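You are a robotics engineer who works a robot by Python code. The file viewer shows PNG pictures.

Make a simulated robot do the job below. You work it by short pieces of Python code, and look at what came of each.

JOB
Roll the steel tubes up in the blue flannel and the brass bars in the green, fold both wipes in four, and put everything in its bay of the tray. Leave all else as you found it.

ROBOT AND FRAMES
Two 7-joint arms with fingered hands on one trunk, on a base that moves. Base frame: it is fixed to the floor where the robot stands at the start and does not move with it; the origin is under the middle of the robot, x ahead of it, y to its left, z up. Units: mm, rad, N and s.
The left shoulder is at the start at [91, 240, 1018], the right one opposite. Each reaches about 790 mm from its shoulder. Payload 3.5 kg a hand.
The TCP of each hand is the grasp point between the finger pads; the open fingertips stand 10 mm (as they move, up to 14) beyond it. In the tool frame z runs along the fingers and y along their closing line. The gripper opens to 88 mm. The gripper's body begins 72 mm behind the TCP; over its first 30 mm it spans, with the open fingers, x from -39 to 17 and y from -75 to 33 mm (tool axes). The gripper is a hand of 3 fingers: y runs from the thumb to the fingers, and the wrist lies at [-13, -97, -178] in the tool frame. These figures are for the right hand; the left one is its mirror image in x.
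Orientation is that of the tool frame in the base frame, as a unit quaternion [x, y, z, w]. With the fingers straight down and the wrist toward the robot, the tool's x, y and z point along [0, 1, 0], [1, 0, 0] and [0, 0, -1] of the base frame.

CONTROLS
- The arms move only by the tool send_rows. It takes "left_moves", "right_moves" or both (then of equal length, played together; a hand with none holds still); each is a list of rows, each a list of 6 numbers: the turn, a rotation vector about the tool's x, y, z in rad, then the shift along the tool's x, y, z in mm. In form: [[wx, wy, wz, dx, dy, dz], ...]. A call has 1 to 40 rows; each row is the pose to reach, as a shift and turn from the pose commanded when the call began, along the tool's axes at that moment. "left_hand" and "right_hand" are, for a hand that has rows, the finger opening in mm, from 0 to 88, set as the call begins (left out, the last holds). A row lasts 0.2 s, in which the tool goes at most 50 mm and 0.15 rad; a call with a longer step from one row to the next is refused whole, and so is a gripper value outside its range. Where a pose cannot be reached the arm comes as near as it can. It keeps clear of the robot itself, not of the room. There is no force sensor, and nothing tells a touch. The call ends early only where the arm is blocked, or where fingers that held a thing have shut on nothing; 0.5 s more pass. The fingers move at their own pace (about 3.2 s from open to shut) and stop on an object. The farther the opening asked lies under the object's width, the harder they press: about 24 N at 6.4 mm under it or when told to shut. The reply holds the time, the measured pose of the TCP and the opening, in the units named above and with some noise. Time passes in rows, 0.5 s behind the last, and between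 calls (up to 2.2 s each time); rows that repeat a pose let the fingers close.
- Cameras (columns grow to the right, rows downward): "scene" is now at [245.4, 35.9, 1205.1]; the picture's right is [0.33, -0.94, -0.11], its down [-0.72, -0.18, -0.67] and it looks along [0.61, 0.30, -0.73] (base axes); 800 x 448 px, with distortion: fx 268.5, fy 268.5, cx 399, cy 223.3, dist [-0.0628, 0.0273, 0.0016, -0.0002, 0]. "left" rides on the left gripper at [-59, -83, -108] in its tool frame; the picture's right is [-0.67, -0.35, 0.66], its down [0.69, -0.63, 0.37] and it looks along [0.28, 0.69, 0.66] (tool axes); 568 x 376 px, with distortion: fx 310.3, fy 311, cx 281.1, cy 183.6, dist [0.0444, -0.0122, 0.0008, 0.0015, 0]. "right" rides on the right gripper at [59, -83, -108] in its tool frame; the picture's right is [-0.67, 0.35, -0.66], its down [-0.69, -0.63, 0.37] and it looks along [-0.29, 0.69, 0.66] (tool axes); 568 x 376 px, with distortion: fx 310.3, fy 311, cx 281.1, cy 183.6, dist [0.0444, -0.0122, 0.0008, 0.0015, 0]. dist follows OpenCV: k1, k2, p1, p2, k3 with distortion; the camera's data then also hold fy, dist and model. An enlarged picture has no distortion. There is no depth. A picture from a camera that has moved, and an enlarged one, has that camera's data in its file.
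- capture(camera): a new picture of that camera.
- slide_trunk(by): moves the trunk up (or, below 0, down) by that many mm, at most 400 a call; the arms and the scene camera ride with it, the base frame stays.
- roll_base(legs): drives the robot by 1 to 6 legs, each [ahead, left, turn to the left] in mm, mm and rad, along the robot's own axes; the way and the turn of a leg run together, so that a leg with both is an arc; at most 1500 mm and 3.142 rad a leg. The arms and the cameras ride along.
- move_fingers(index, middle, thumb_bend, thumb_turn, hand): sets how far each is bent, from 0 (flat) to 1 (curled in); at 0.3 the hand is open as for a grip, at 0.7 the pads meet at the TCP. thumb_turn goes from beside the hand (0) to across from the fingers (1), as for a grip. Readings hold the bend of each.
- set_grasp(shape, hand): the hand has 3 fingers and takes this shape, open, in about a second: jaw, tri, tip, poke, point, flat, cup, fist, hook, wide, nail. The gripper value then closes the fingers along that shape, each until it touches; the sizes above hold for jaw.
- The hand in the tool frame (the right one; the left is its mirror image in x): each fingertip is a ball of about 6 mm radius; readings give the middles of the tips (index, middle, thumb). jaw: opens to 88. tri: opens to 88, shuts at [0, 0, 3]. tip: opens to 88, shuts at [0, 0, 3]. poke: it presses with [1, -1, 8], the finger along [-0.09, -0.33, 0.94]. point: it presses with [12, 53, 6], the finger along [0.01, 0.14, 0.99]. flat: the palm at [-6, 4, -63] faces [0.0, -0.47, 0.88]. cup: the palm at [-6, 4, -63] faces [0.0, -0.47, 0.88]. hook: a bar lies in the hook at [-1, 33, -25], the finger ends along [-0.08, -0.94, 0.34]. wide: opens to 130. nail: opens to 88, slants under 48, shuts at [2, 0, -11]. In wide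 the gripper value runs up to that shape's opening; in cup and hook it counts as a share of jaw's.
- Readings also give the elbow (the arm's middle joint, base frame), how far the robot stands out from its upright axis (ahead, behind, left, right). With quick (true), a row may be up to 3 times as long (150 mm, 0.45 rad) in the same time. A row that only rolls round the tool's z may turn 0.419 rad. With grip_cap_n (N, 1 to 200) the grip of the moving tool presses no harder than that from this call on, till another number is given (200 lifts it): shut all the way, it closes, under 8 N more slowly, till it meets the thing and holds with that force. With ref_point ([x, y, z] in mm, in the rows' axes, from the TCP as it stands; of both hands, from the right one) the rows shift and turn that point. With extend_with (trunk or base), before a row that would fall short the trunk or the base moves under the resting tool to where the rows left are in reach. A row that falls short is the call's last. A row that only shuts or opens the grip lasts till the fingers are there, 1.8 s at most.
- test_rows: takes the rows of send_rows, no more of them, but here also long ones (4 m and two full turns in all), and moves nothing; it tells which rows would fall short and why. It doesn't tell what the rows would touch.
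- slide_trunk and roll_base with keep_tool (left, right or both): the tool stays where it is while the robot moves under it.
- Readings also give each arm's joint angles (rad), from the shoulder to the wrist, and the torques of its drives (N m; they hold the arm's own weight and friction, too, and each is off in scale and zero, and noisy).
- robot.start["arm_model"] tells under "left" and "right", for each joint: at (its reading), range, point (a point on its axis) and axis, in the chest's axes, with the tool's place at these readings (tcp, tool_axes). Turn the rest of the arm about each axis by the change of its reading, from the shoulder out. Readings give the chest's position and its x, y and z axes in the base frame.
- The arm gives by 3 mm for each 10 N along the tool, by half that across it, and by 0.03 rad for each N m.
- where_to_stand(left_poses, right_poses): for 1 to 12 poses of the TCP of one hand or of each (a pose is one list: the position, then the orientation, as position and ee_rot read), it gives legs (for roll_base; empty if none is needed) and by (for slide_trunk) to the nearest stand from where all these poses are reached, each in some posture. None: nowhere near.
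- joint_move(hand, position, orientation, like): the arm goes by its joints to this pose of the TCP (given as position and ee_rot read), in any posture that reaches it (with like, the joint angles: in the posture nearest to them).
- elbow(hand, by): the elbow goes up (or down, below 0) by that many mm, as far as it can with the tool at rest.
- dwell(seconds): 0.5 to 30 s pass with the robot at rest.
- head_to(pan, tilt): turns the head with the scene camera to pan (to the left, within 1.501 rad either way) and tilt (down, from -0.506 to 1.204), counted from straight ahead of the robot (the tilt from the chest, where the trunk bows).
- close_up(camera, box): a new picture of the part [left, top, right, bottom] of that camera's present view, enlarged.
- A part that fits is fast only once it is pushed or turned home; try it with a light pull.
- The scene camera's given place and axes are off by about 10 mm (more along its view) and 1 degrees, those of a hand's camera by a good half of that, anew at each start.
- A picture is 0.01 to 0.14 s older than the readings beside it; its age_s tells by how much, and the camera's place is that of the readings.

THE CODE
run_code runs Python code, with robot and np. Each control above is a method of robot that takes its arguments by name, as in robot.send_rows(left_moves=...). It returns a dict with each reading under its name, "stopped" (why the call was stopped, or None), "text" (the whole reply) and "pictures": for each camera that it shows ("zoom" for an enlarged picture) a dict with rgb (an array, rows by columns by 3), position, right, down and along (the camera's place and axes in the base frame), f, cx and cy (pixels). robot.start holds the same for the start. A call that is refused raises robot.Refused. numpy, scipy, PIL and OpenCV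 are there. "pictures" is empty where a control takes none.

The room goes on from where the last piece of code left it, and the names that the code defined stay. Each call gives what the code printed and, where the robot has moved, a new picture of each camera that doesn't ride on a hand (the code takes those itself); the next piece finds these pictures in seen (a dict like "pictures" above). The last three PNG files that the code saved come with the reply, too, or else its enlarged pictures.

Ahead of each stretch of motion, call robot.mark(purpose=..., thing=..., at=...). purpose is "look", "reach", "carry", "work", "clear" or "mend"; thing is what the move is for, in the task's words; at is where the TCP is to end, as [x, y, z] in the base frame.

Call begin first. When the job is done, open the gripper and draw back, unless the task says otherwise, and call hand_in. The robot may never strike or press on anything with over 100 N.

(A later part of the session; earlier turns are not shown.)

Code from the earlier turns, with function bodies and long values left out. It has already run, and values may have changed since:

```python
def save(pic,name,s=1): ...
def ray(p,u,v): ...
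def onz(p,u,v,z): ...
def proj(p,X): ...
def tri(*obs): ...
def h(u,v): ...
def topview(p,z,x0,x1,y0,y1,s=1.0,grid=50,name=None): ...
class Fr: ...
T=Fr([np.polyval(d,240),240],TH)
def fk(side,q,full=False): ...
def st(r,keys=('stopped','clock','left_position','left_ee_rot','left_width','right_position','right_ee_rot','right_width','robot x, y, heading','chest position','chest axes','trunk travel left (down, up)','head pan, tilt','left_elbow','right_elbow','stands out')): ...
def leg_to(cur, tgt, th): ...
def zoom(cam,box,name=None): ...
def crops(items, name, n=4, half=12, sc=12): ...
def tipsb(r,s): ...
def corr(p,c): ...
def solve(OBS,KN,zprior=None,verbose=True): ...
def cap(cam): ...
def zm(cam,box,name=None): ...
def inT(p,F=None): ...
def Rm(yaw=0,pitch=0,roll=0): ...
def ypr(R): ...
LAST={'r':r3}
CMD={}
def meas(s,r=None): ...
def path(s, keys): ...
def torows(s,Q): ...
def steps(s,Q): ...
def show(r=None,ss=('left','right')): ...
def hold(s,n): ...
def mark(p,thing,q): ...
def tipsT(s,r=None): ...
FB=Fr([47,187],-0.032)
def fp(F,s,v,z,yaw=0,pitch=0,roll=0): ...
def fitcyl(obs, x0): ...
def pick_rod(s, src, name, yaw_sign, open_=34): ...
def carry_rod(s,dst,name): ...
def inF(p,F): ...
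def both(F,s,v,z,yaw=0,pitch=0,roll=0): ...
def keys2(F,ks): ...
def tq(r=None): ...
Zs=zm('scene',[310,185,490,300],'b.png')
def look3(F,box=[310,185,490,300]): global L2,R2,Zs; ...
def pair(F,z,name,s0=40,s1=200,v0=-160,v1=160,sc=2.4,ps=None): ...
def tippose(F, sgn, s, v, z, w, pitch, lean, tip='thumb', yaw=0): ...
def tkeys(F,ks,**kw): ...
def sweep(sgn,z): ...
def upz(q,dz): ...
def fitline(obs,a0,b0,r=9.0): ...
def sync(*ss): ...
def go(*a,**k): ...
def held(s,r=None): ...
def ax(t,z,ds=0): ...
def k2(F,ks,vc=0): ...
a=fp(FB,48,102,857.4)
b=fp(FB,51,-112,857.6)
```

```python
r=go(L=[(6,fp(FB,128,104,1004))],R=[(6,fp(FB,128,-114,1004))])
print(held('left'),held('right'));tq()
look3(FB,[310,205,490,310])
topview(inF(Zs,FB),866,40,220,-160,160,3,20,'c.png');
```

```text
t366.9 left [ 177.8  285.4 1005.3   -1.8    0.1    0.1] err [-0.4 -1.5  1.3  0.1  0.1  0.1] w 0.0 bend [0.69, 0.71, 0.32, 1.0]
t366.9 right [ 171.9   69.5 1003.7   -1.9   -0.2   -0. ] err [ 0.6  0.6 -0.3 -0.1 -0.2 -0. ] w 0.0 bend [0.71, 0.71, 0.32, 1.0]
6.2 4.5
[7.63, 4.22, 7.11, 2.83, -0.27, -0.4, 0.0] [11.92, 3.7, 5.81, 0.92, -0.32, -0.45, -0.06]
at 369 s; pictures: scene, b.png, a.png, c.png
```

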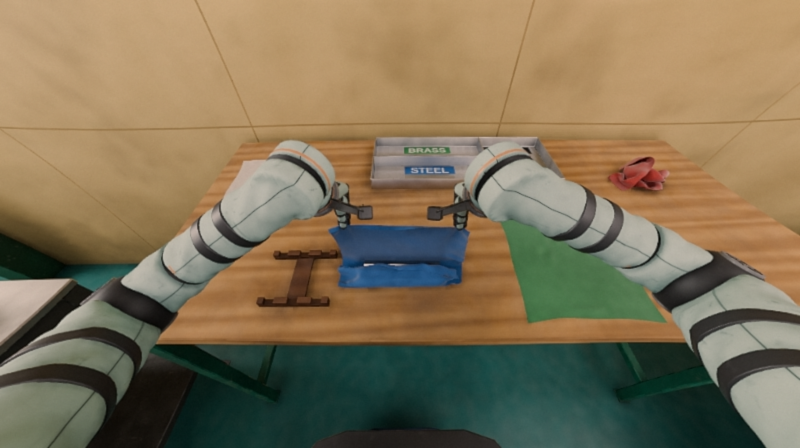

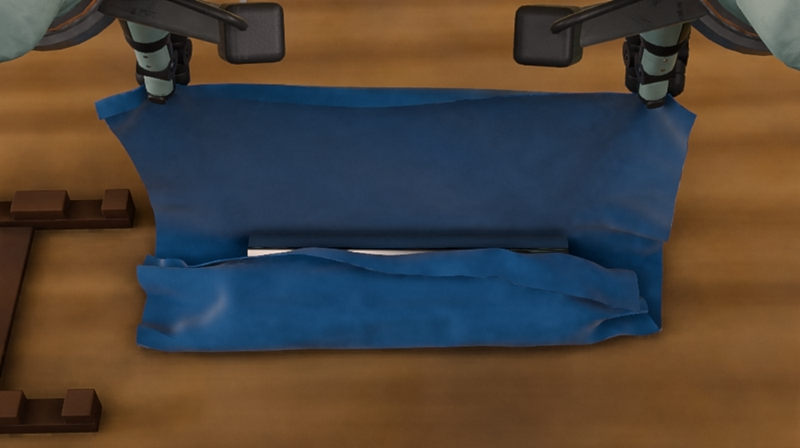

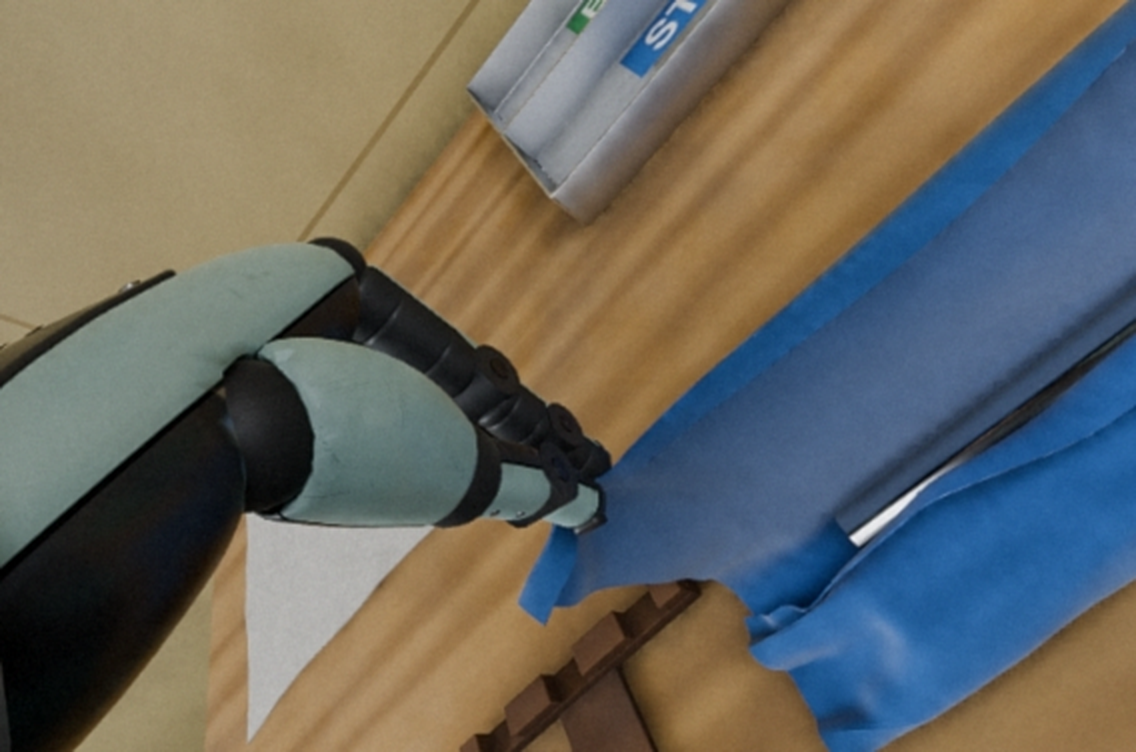

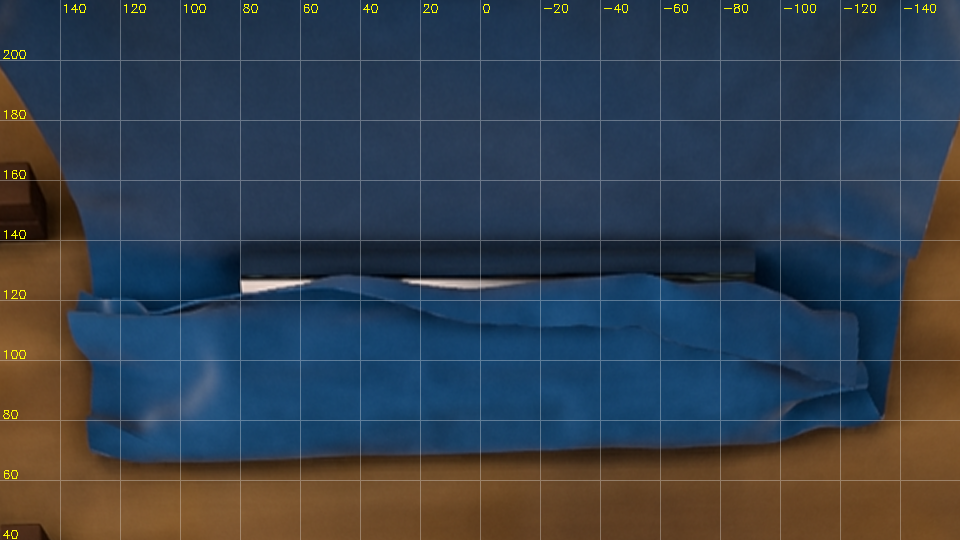

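```python
ks=lambda v:[(3,fp(FB,72,v,980,0,-8)),(3,fp(FB,26,v,935,0,-16)),(4,fp(FB,9,v,880,0,-25)),(2,fp(FB,9,v,867,0,-26))]
mark('mend','blue flannel',ks(104)[-1][1])
r=go(L=ks(104),R=ks(-114));print(held('left'),held('right'));tq()
look3(FB,[310,235,490,340])
topview(inF(Zs,FB),864,-20,160,-160,160,3,20,'c.png');
```

```text
t372.5 left [ 58.3 289.2 868.7  -2.  -25.8   0.2] err [-1.  -1.4  1.7 -0.1  0.2  0.2] w 0.0 bend [0.7, 0.71, 0.32, 1.0]
t372.5 right [ 53.   73.4 866.8  -1.9 -26.    0. ] err [ 0.6  0.6 -0.2 -0.1  0.   0. ] w 0.0 bend [0.71, 0.71, 0.32, 1.0]
6.2 4.5
[3.75, 3.81, 3.94, 5.05, -0.32, -0.5, 0.06] [7.28, 3.04, 3.66, 3.76, -0.33, -0.62, -0.01]
at 373 s; pictures: scene, b.png, a.png, c.png
```

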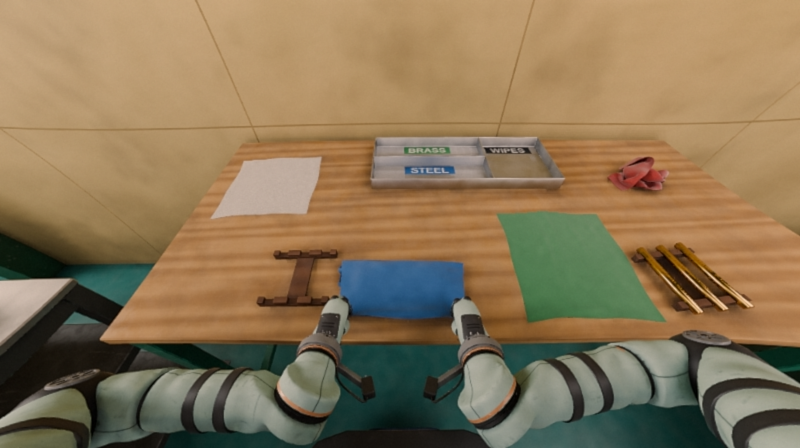

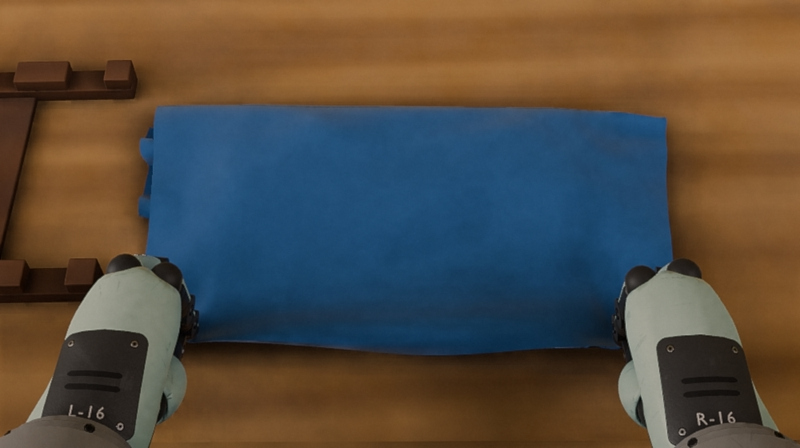

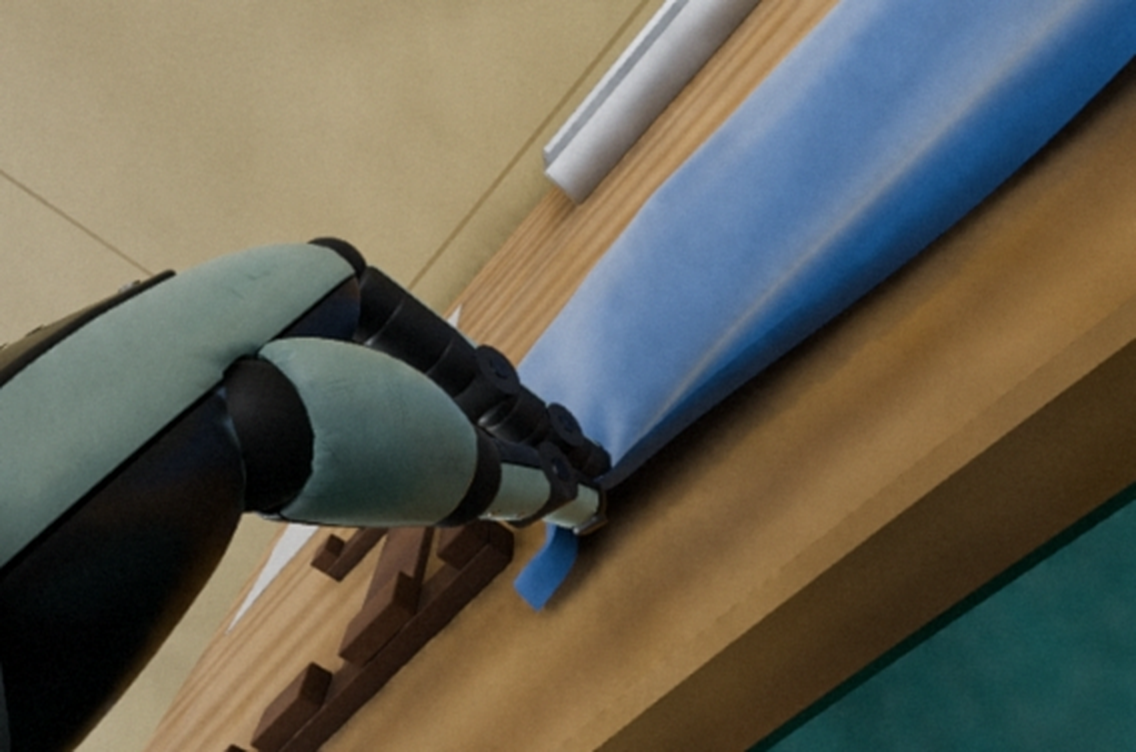

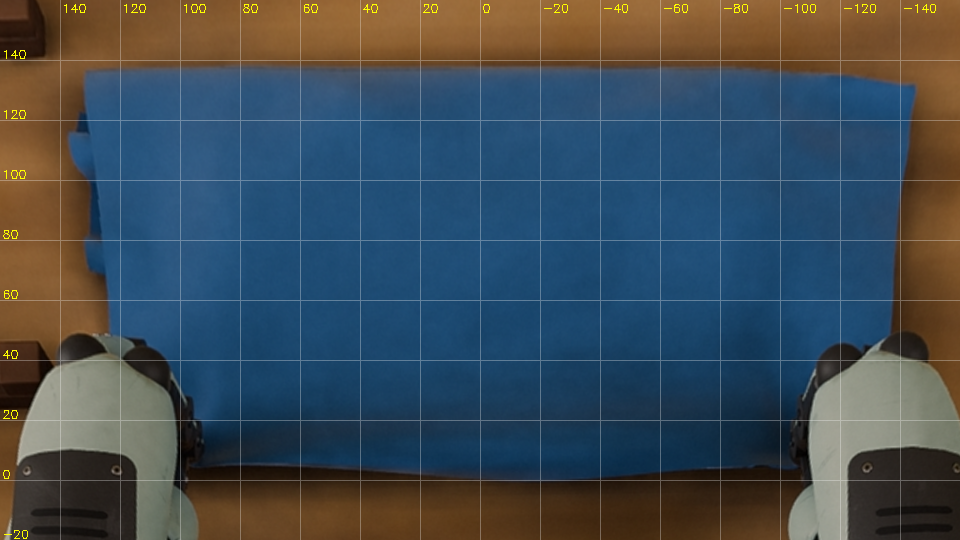

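```python
mark('clear','blue flannel',fp(FB,0,100,895))
go(L=[(2,fp(FB,8,104,869,0,-26)),(2,fp(FB,-3,104,871,0,-26))],R=[(2,fp(FB,8,-114,869,0,-26)),(2,fp(FB,-3,-114,871,0,-26))],lh=18,rh=18,quiet=True)
go(L=[(4,fp(FB,0,86,893,-8,-24))],R=[(4,fp(FB,0,-98,893,8,-24))])
for s in('left','right'):
    r=robot.set_grasp(shape='flat',hand=s);LAST['r']=r;print(r[s+'_fingertips'],r['stopped'])
show()
print(FB.t(tipsT('left')).round(1),FB.t(tipsT('right')).round(1))
look3(FB,[290,235,510,360])
```

```text
t376.4 left [ 48.8 272.1 894.3  -9.8 -23.7   0.1] err [-1.  -0.9  1.3 -0.   0.3  0.1] w 19.6 bend [0.62, 0.62, 0.61, 1.0]
t376.4 right [ 44.1  89.6 893.1   6.1 -23.9  -0. ] err [ 0.2  0.5  0.1 -0.1  0.1 -0. ] w 19.6 bend [0.62, 0.62, 0.61, 1.0]
[[-9.1, 76.8, -16.6], [9.1, 85.0, -11.2], [-39.9, 44.1, -37.5]] None
[[9.5, 77.4, -16.3], [-9.5, 86.3, -14.0], [40.4, 44.0, -37.4]] None
t378.2 left [ 48.8 272.3 894.1  -9.8 -23.7   0.1] err [-0.9 -0.7  1.1 -0.   0.3  0.1] w 0.0 bend [0.0, 0.0, 0.7, 0.0]
t378.2 right [ 44.2  89.6 893.    5.9 -24.    0. ] err [ 0.3  0.6 -0.  -0.2  0.   0. ] w 80.7 bend [0.05, 0.02, 0.32, 0.11]
[[ 62.2  65.6 944.7]
 [ 74.8  84.3 944.5]
 [ 21.1  47.5 948.6]] [[ 62.5 -79.3 939.3]
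 [ 74.1 -96.9 940.8]
 [ 19.6 -54.  945. ]]
at 378 s; pictures: scene, b.png, a.png, c.png
```

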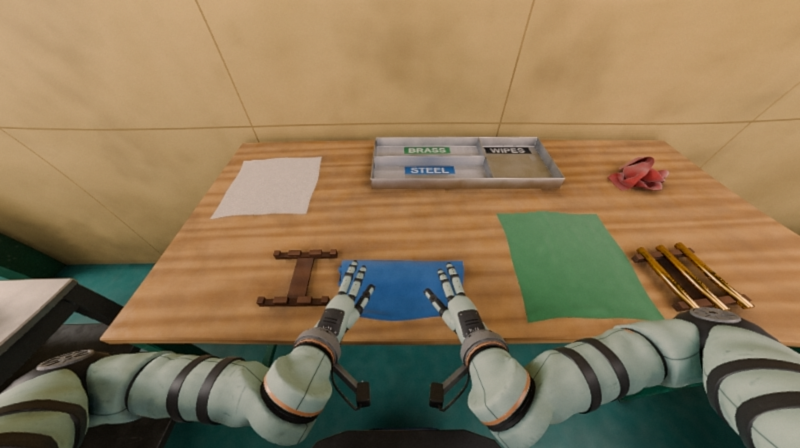

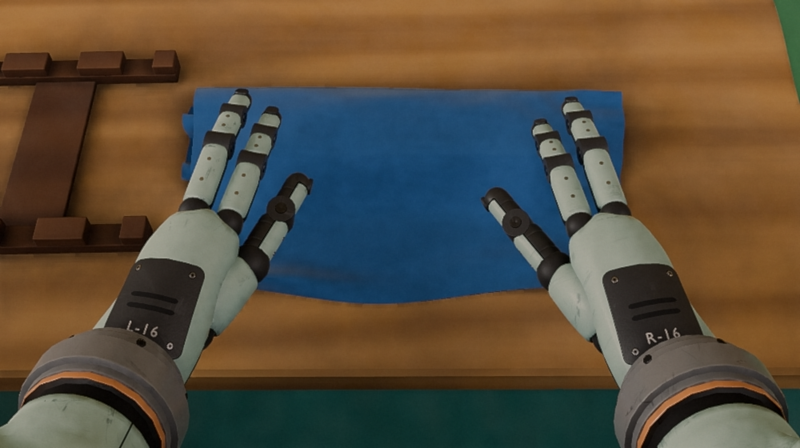

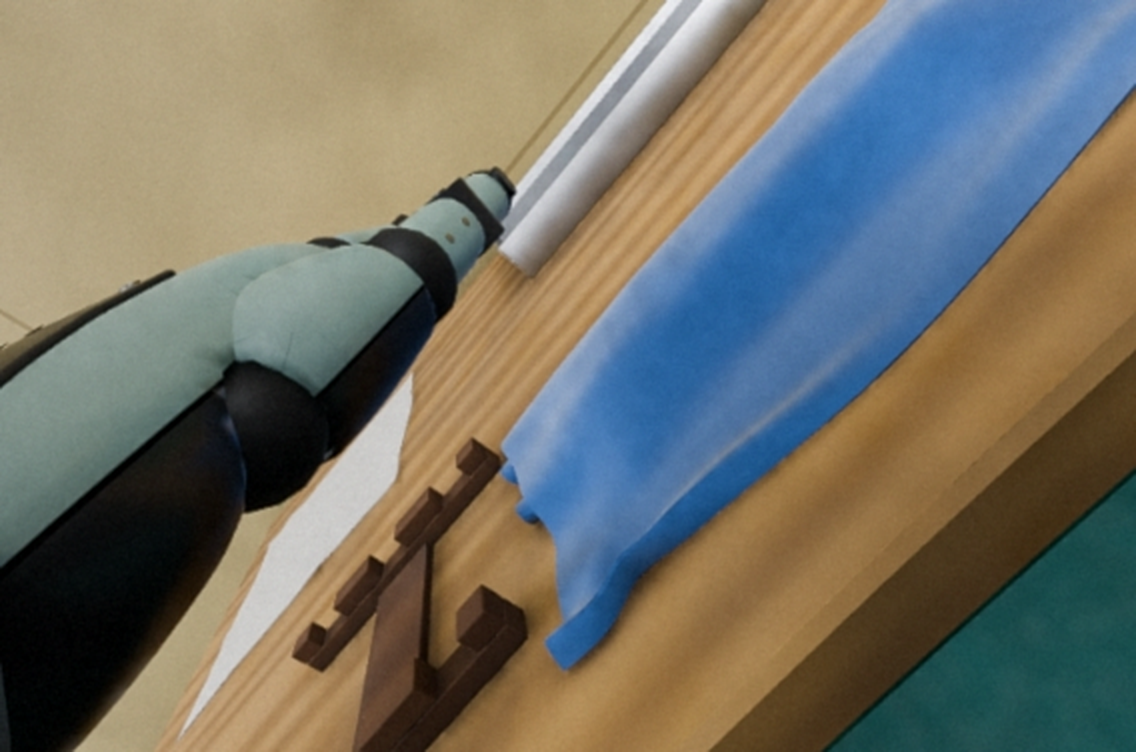

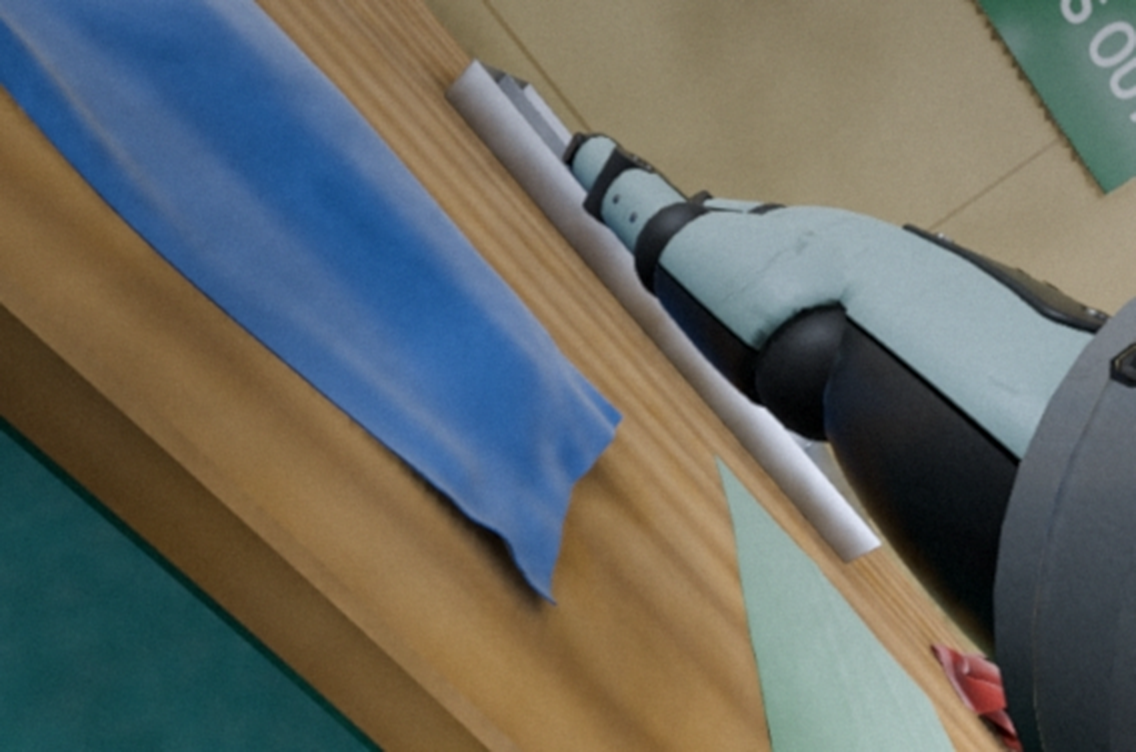

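```python
r=robot.capture(camera='scene');print(r.get('left_fingertips'),r.get('right_fingertips'))
def flatp(F,sgn,s,v,z,yaw=14,pitch=-23):
    q=fp(F,0,0,0,-sgn*yaw,pitch,0)
    t=np.array([9.2*sgn,85.0,-17.3])
    q[:3]=F.b([s,v,z])-T.R.T@Rm(*q[3:])@t
    return q
a=flatp(FB,1,88,60,877.0);b=flatp(FB,-1,89,-72,877.8);print(a.round(1),b.round(1))
go(L=[(4,upz(a,14)),(4,a)],R=[(4,upz(b,14)),(4,b)],test=True)
```

```text
None None
[ 65.6 254.8 827.9 -15.8 -23.    0. ] [ 61.8 106.1 828.7  12.2 -23.    0. ]
{'left': [19.121, 0.036], 'right': [18.98, 0.036]} every row is in reach
left fingertips at the last pose, as now bent (base frame): [[549.0, 494.0, 879.0], [558.0, 514.0, 879.0], [512.0, 469.0, 883.0]]
right fingertips at the last pose, as now bent (base frame): [[577.0, 401.0, 874.0], [595.0, 390.0, 876.0], [528.0, 408.0, 881.0]]
at 378 s; pictures: scene
```

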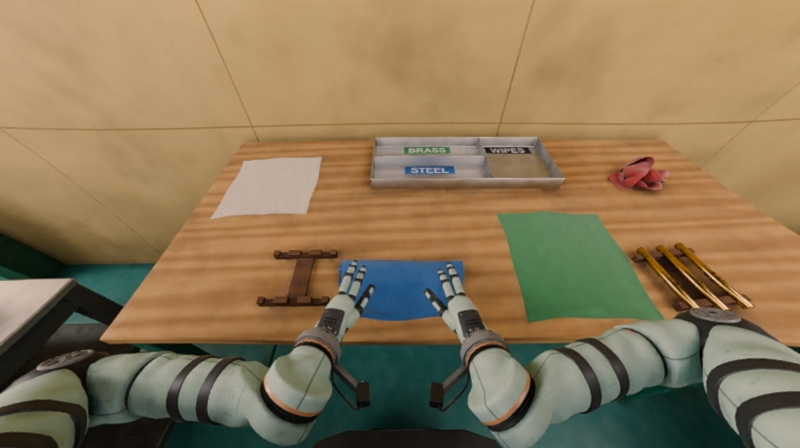

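```python
mark('reach','blue flannel',a)
r=go(L=[(6,upz(a,7))],R=[(6,upz(b,7))]);tq()
print(r['left_fingertips'],r['right_fingertips'])
print(FB.t(tipsT('left')).round(1),FB.t(tipsT('right')).round(1))
look3(FB,[290,235,510,360])
```

```text
t379.8 left [ 65.4 254.4 835.9 -15.6 -23.1  -0.3] err [-0.2 -0.4  1.   0.3 -0.1 -0.3] w 0.0 bend [0.0, 0.0, 0.7, 0.0]
t379.8 right [ 62.8 106.1 835.2  11.9 -23.1  -0.1] err [ 1.  -0.  -0.5 -0.3 -0.1 -0.1] w 0.0 bend [0.0, 0.0, 0.7, 0.0]
[5.4, 2.99, 4.76, 5.64, -0.27, -0.02, 0.18] [8.67, 2.18, 3.89, 3.89, -0.37, -0.23, 0.14]
[[-10.6, 80.1, -20.1], [9.6, 89.0, -15.9], [-34.3, 46.7, -39.1]] [[9.4, 81.5, -21.5], [-9.2, 88.9, -16.5], [33.9, 47.3, -40.4]]
[[ 77.7  42.2 885.8]
 [ 92.   59.4 885.4]
 [ 34.9  28.3 890.3]] [[ 80.8 -55.5 886.9]
 [ 93.7 -71.5 885.3]
 [ 37.2 -40.8 890.9]]
at 380 s; pictures: scene, b.png, a.png, c.png
```

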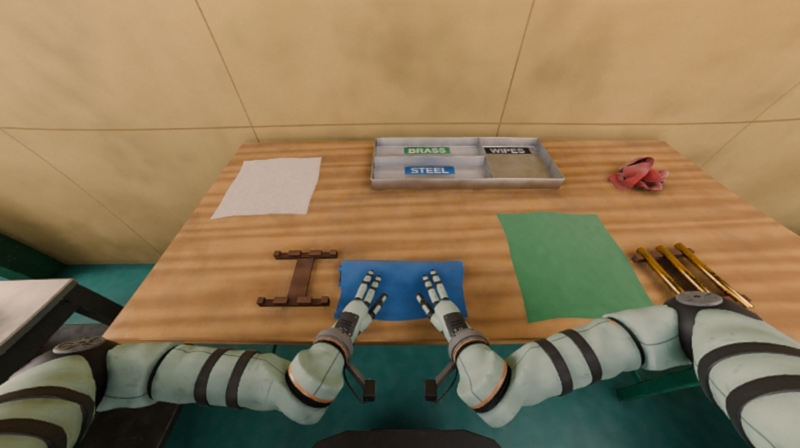

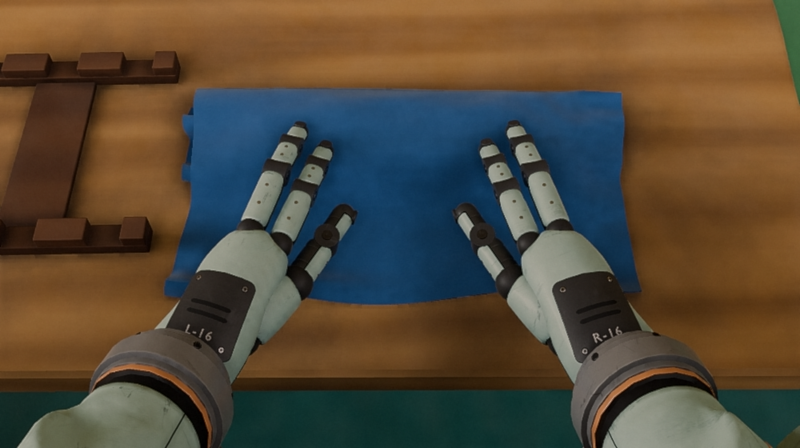

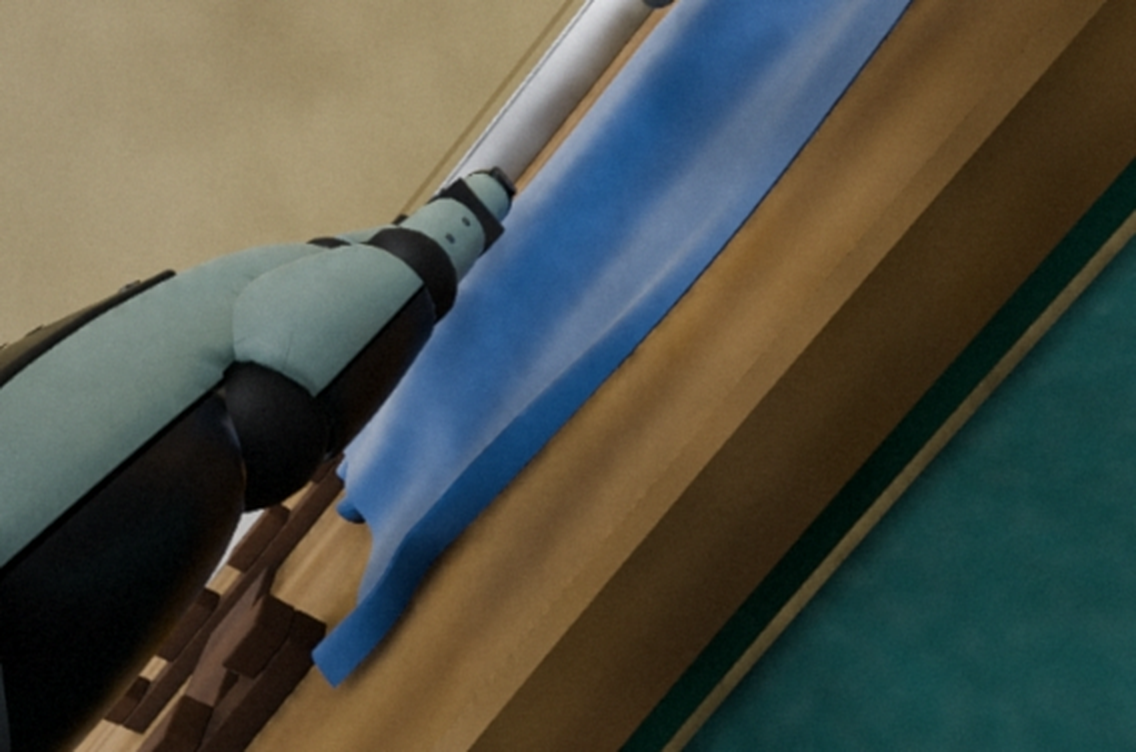

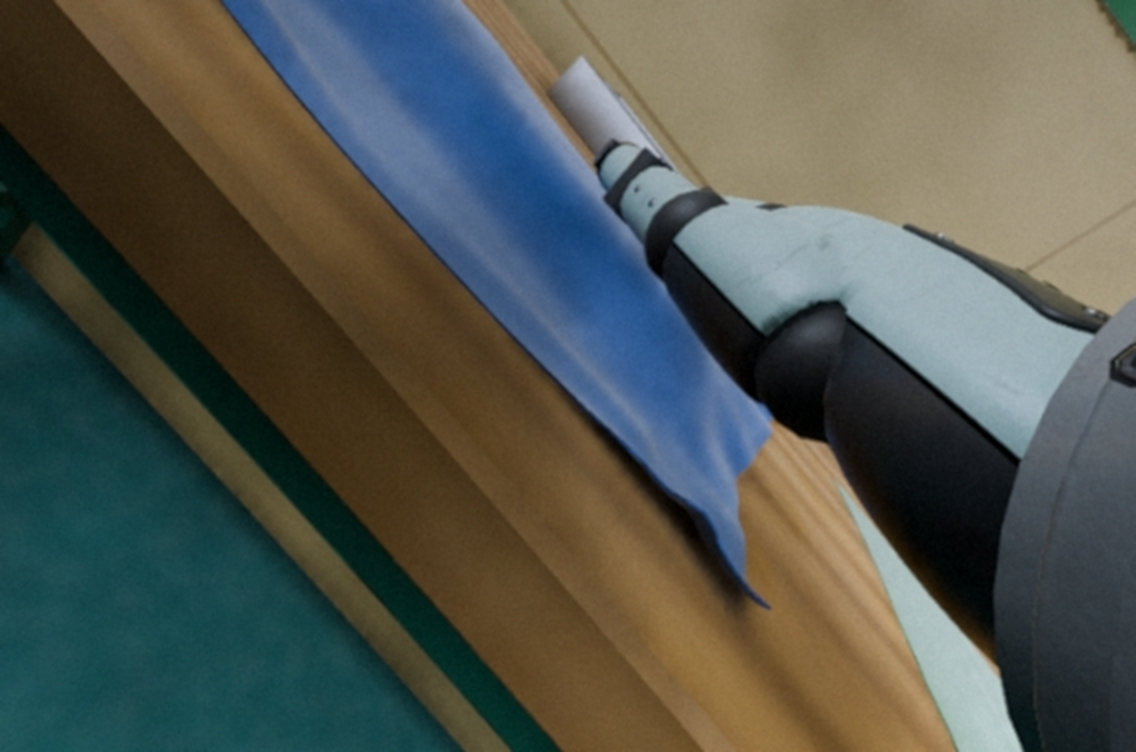

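```python
def shf(q,F,ds=0,dv=0,dz=0,dp=0):
    q=np.array(q,float).copy();q[:3]+=F.R@np.array([ds,dv,dz],float);q[4]+=dp;return q
a=shf(CMD['left'],FB,0,0,-9);b=shf(CMD['right'],FB,0,0,-9)
r=go(L=[(3,a)],R=[(3,b)]);tq()
print(FB.t(tipsT('left')).round(1),FB.t(tipsT('right')).round(1))
```

```text
t380.9 left [ 65.1 253.8 827.2 -15.6 -23.1  -0.3] err [-0.5 -1.   1.3  0.3 -0.1 -0.3] w 0.0 bend [0.0, 0.0, 0.7, 0.0]
t380.9 right [ 62.6 105.9 826.8  11.9 -23.1  -0.1] err [ 0.8 -0.2  0.1 -0.3 -0.1 -0.1] w 0.0 bend [0.0, 0.0, 0.7, 0.0]
[5.22, 2.75, 4.88, 5.44, -0.24, -0.09, 0.15] [8.01, 1.6, 3.89, 3.38, -0.46, -0.16, 0.12]
[[ 77.4  41.5 877.1]
 [ 91.7  58.8 876.7]
 [ 34.6  27.7 881.6]] [[ 80.6 -55.6 878.5]
 [ 93.5 -71.6 876.9]
 [ 37.1 -41.  882.5]]
at 381 s; pictures: scene
```

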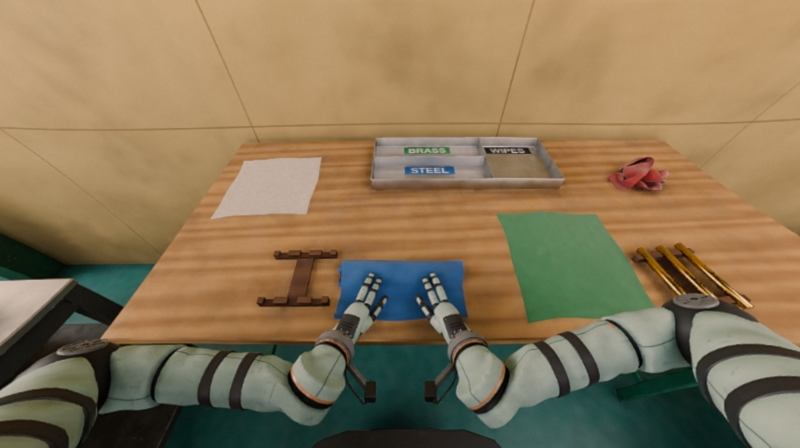

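```python
a=shf(CMD['left'],FB,0,0,-3);b=shf(CMD['right'],FB,0,0,-3)
mark('work','blue flannel',shf(a,FB,130))
r=go(L=[(2,a),(8,shf(a,FB,45))],R=[(2,b),(8,shf(b,FB,45))]);tq()
print(FB.t(tipsT('left')).round(1),FB.t(tipsT('right')).round(1))
look3(FB,[310,220,490,325])
topview(inF(Zs,FB),862,10,190,-160,160,3,20,'c.png');
```

```text
t383.1 left [109.6 252.7 824.5 -15.6 -23.3  -0.2] err [-0.9 -0.7  1.6  0.2 -0.3 -0.2] w 0.0 bend [0.0, 0.01, 0.7, 0.0]
t383.1 right [107.2 105.  824.4  12.  -23.3  -0.2] err [ 0.4  0.3  0.7 -0.2 -0.3 -0.2] w 80.7 bend [0.0, 0.0, 0.7, 0.0]
[5.35, 2.89, 4.67, 4.37, -0.06, 0.0, 0.15] [8.69, 2.75, 4.06, 2.8, -0.06, -0.04, 0.12]
[[121.3  42.5 876. ]
 [136.1  59.1 874.3]
 [ 79.   27.9 879. ]] [[125.  -55.  876.3]
 [138.  -71.  874.7]
 [ 81.4 -40.5 880.1]]
at 383 s; pictures: scene, b.png, a.png, c.png
```

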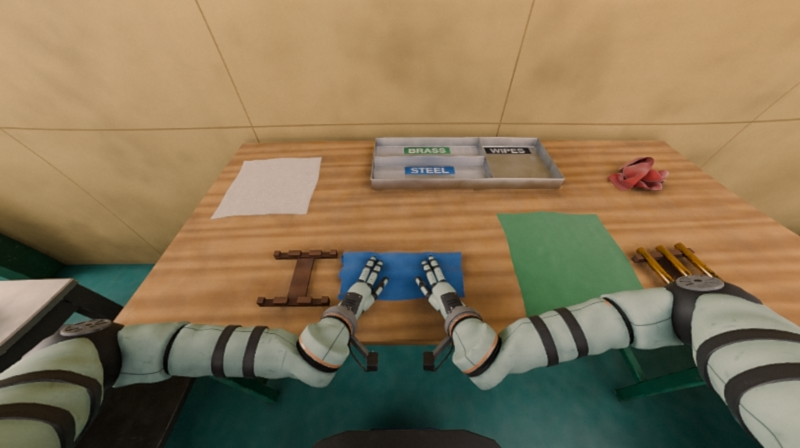

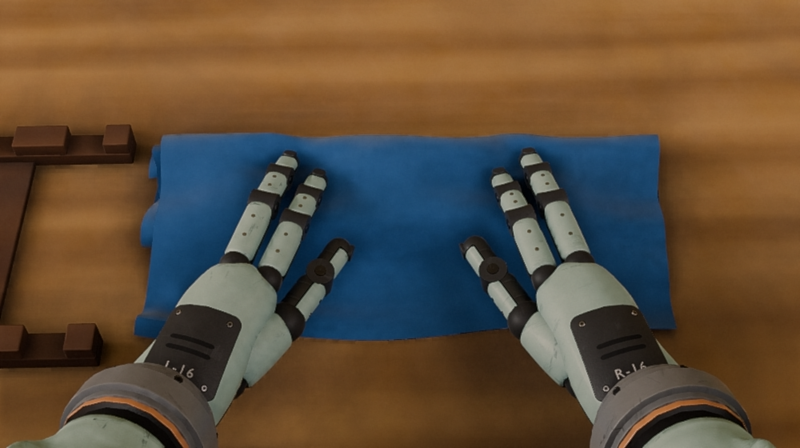

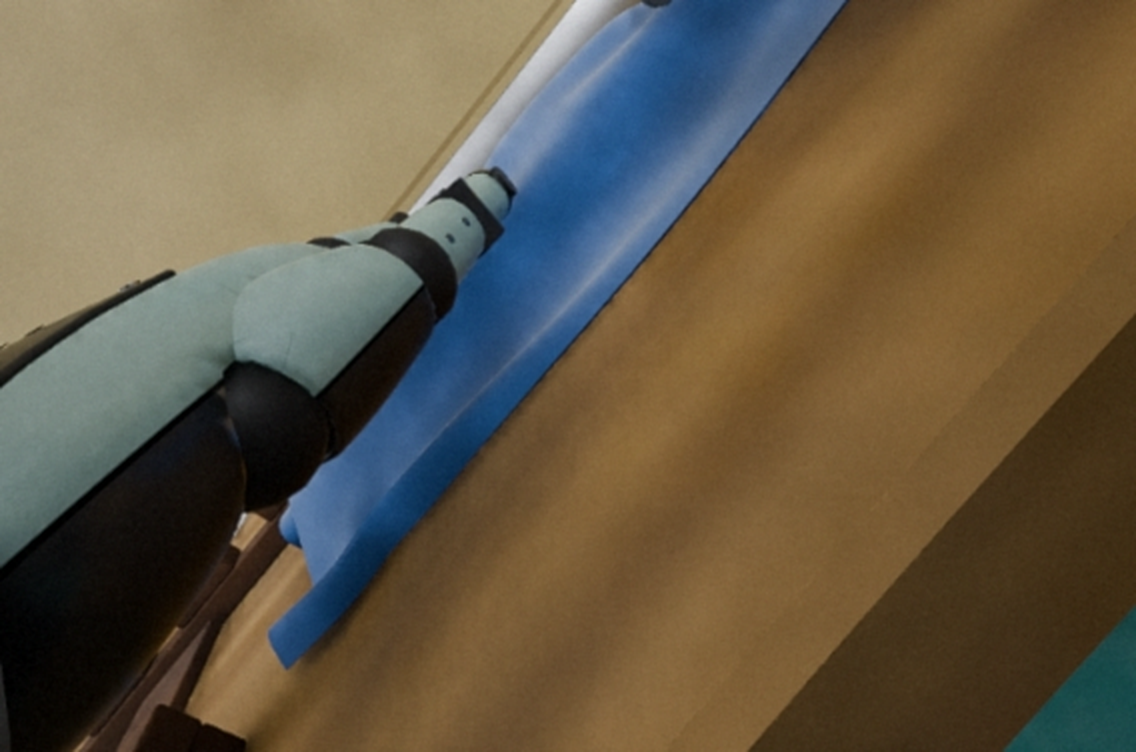

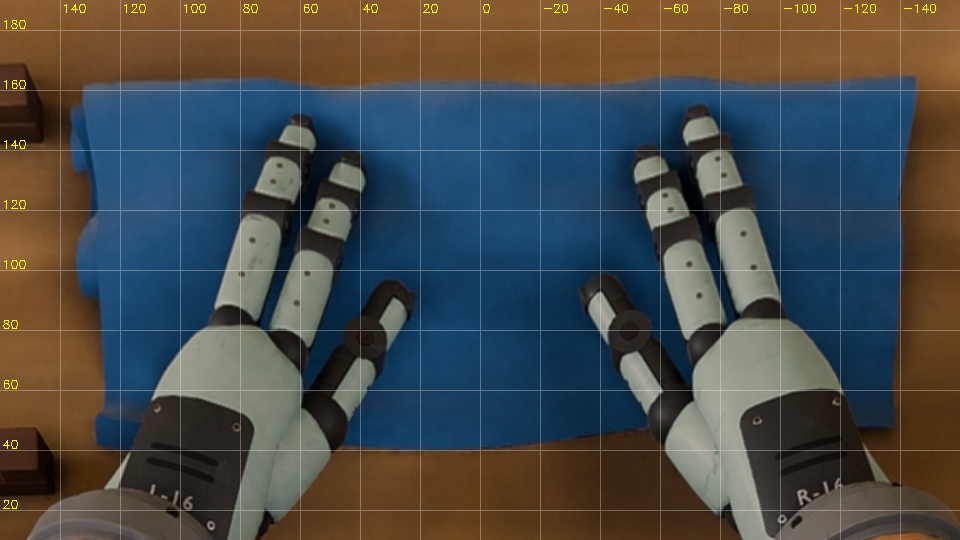

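```python
r=go(L=[(9,shf(CMD['left'],FB,50))],R=[(9,shf(CMD['right'],FB,50))]);tq()
print(FB.t(tipsT('left')).round(1),FB.t(tipsT('right')).round(1))
look3(FB,[310,205,490,310])
topview(inF(Zs,FB),862,50,230,-160,160,3,20,'c.png');
```

```text
t385.1 left [159.5 251.3 824.5 -15.6 -23.1  -0.3] err [-1.1 -0.5  1.6  0.3 -0.1 -0.3] w 80.7 bend [0.0, 0.0, 0.7, 0.0]
t385.1 right [157.2 103.1 824.4  12.  -23.1  -0.1] err [ 0.4  0.   0.7 -0.2 -0.1 -0.1] w 0.0 bend [0.0, 0.0, 0.7, 0.0]
[7.01, 2.56, 6.48, 4.4, -0.16, -0.11, 0.13] [10.1, 2.57, 4.71, 1.96, -0.2, -0.04, 0.11]
[[171.4  42.7 875.7]
 [186.3  58.6 875.3]
 [129.   28.2 878.9]] [[175.2 -55.3 876.2]
 [188.1 -71.3 874.5]
 [131.6 -40.7 880.1]]
at 385 s; pictures: scene, b.png, a.png, c.png
```

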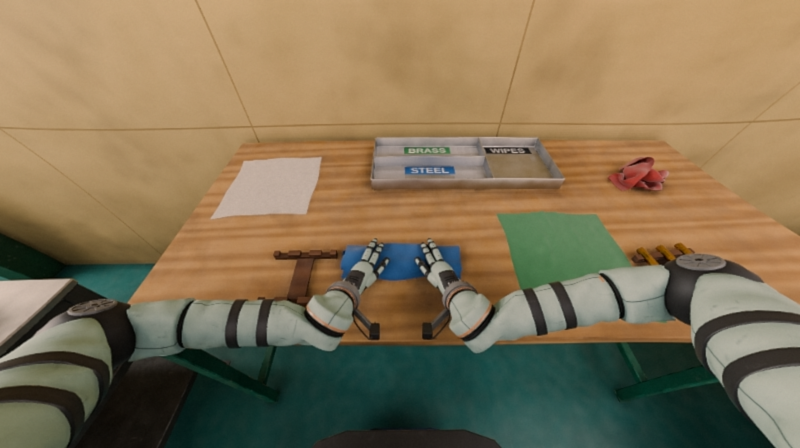

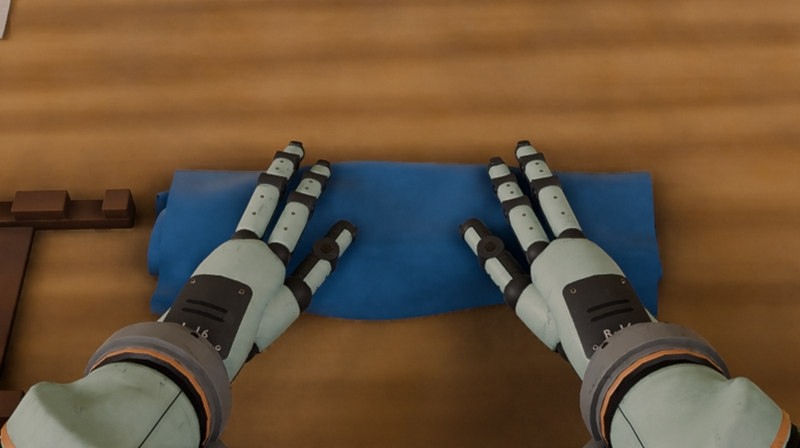

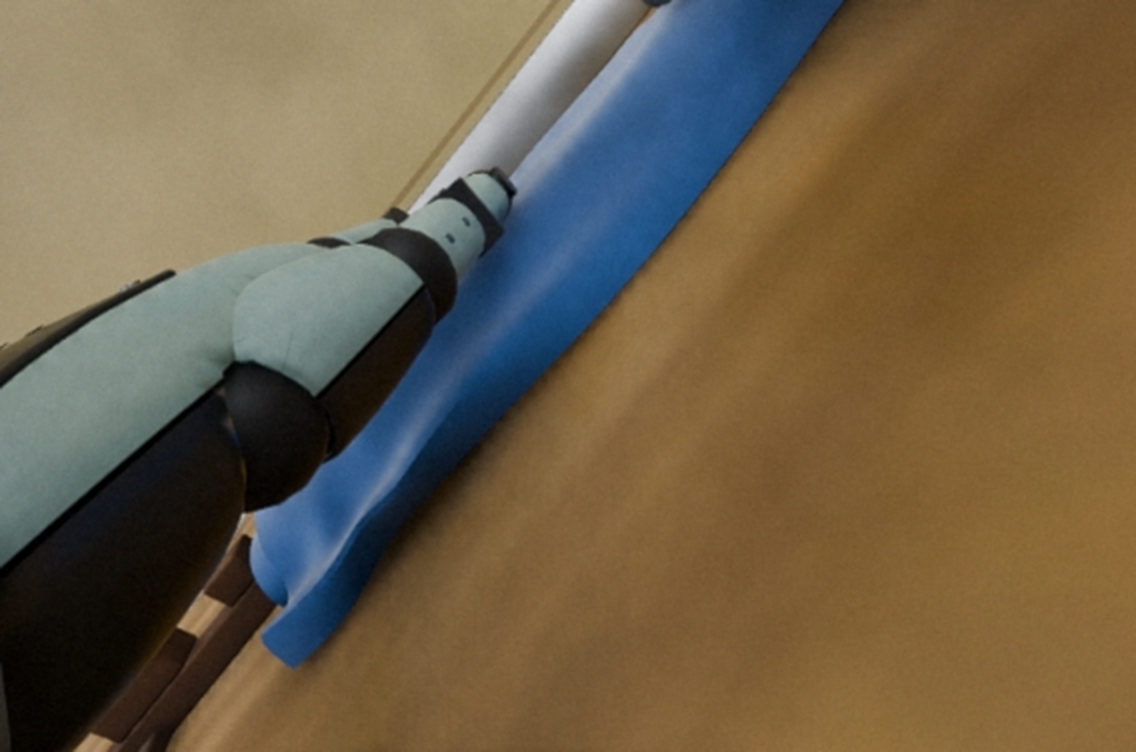

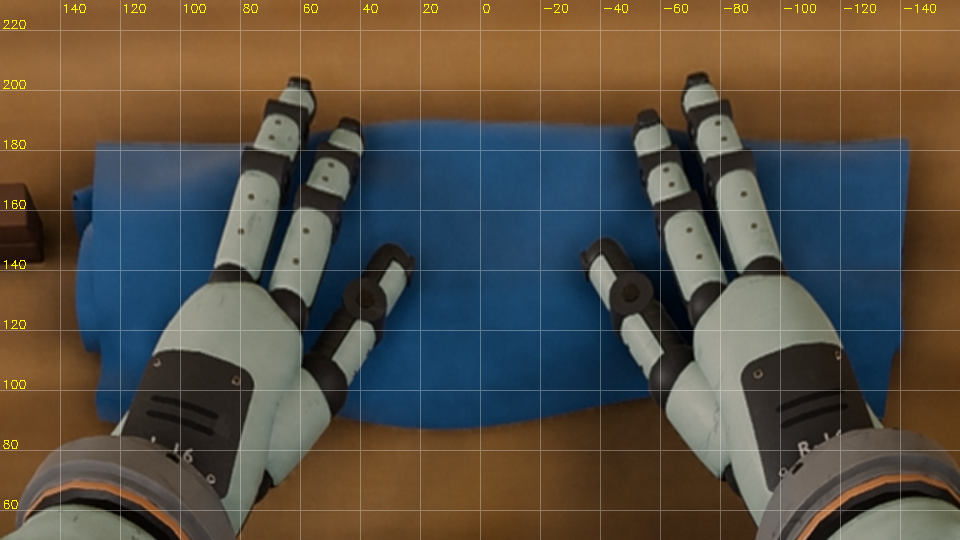

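```python
a=shf(CMD['left'],FB,32);b=shf(CMD['right'],FB,32)
r=go(L=[(6,a)],R=[(6,b)]);tq()
mark('clear','blue flannel',upz(a,70))
r=go(L=[(2,upz(a,16)),(4,fp(FB,95,105,915,0,-15))],R=[(2,upz(b,16)),(4,fp(FB,95,-150,915,0,-15))])
look3(FB,[310,205,490,310])
topview(inF(Zs,FB),862,70,250,-160,160,3,20,'c.png');
```

```text
t386.8 left [191.6 250.1 824.2 -15.6 -23.1  -0.3] err [-1.  -0.6  1.3  0.3 -0.1 -0.3] w 80.7 bend [0.01, 0.0, 0.7, 0.0]
t386.8 right [189.1 102.  823.8  11.9 -23.   -0.1] err [ 0.4 -0.1  0.1 -0.3 -0.  -0.1] w 0.0 bend [0.0, 0.0, 0.7, 0.0]
[7.19, 3.15, 6.7, 3.87, -0.25, -0.06, 0.14] [11.92, 3.03, 5.29, 2.34, -0.26, -0.18, 0.07]
t388.5 left [144.7 288.1 916.5  -2.  -15.1  -0.2] err [-0.6 -0.8  1.5 -0.2 -0.1 -0.2] w 80.7 bend [0.01, 0.0, 0.7, 0.0]
t388.5 right [137.1  34.4 915.3  -1.8 -15.1  -0. ] err [-0.   0.3  0.3  0.  -0.1 -0. ] w 0.0 bend [0.02, 0.0, 0.7, 0.0]
at 389 s; pictures: scene, b.png, a.png, c.png
```

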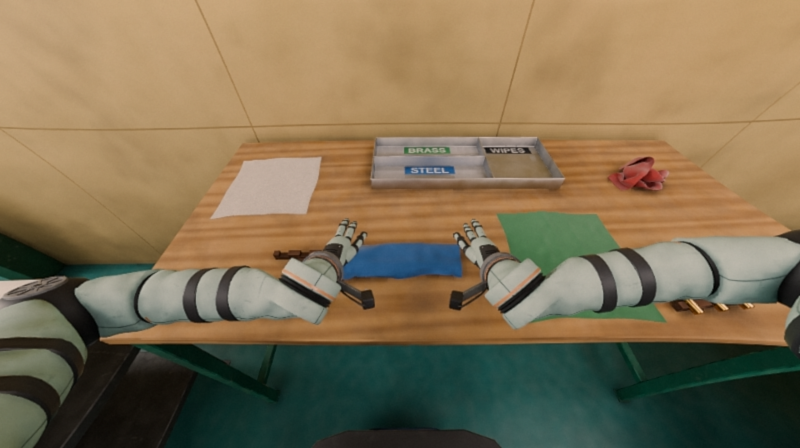

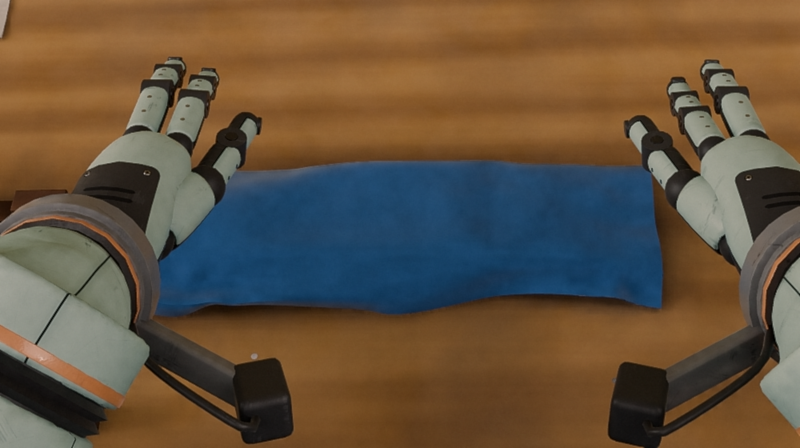

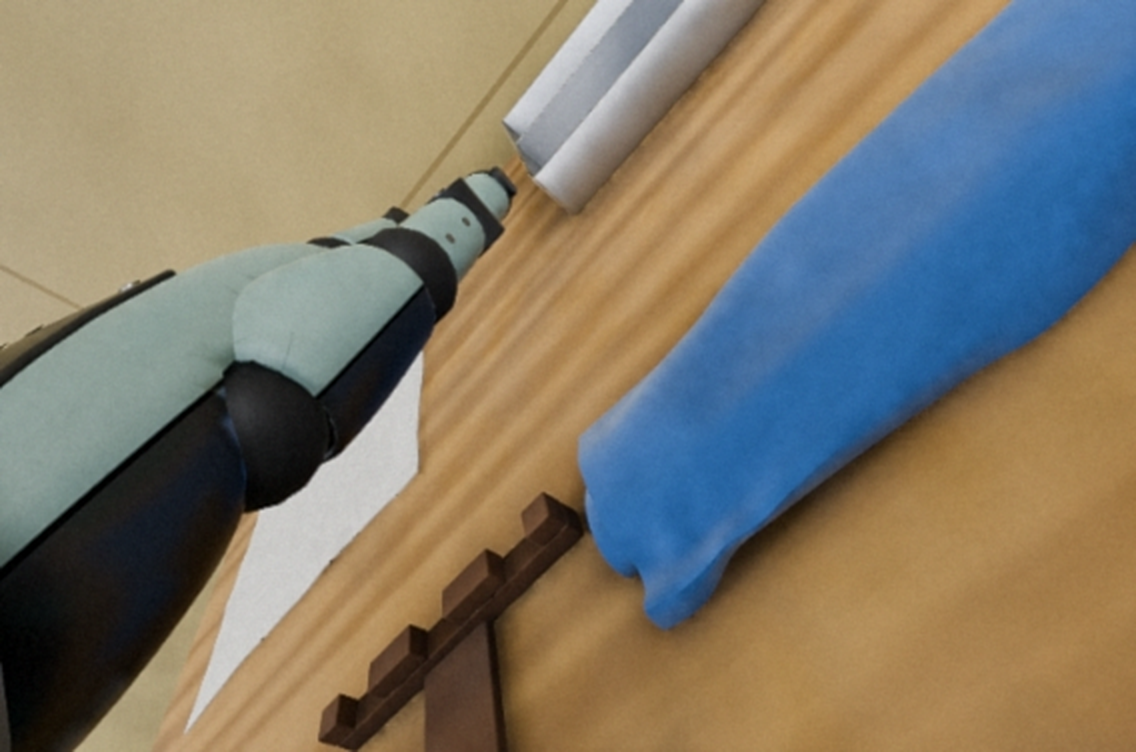

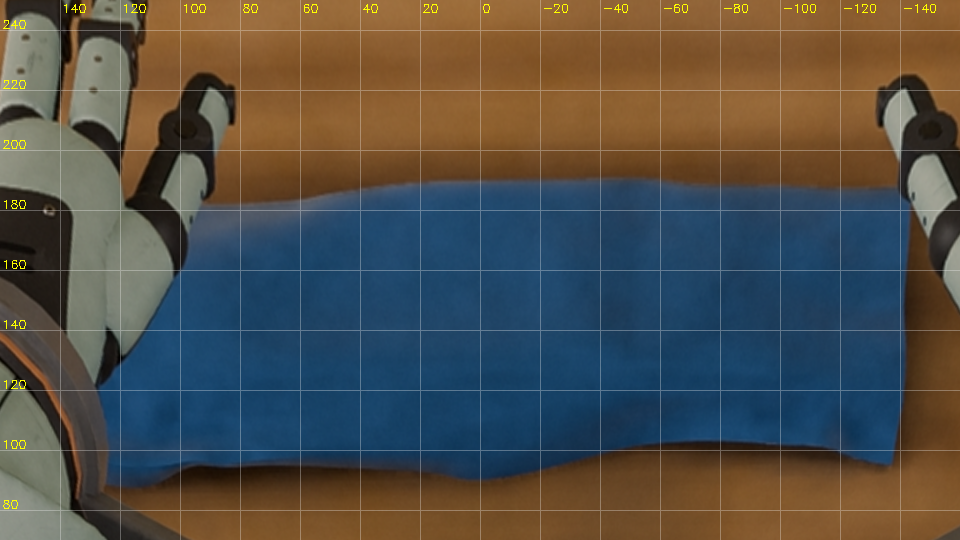

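```python
def flatp(F,sgn,s,v,z,yaw=14,pitch=-23):
    q=fp(F,0,0,0,-sgn*yaw,pitch,0)
    t=np.array([9.4*sgn,89.0,-16.2])
    q[:3]=F.b([s,v,z-(1.0 if sgn>0 else -0.3)])-T.R.T@Rm(*q[3:])@t
    return q
a=flatp(FB,1,141,59,874.3);b=flatp(FB,-1,144,-71,874.3)
mark('work','blue flannel',shf(a,FB,38))
r=go(L=[(5,upz(a,16)),(3,a),(7,shf(a,FB,40))],R=[(5,upz(b,16)),(3,b),(7,shf(b,FB,34))]);tq()
print(FB.t(tipsT('left')).round(1),FB.t(tipsT('right')).round(1))
look3(FB,[310,205,490,310])
topview(inF(Zs,FB),862,70,250,-160,160,3,20,'c.png');
```

```text
t391.9 left [153.4 251.4 825.  -15.7 -23.2   0.2] err [-1.1 -0.4  1.4  0.2 -0.2  0.2] w 80.7 bend [0.0, 0.0, 0.7, 0.0]
t391.9 right [147.7 104.  825.4  11.9 -23.2   0.1] err [ 1.   0.4  0.5 -0.2 -0.2  0.1] w 0.0 bend [0.0, 0.0, 0.7, 0.0]
[6.49, 2.57, 6.1, 3.77, -0.25, -0.09, 0.2] [10.38, 2.98, 4.46, 2.06, -0.13, -0.06, 0.09]
[[165.2  42.4 876.3]
 [181.1  58.6 877.5]
 [122.8  27.7 879.2]] [[165.2 -54.4 876.8]
 [179.4 -70.4 876.6]
 [122.1 -40.3 881.2]]
at 392 s; pictures: scene, b.png, a.png, c.png
```

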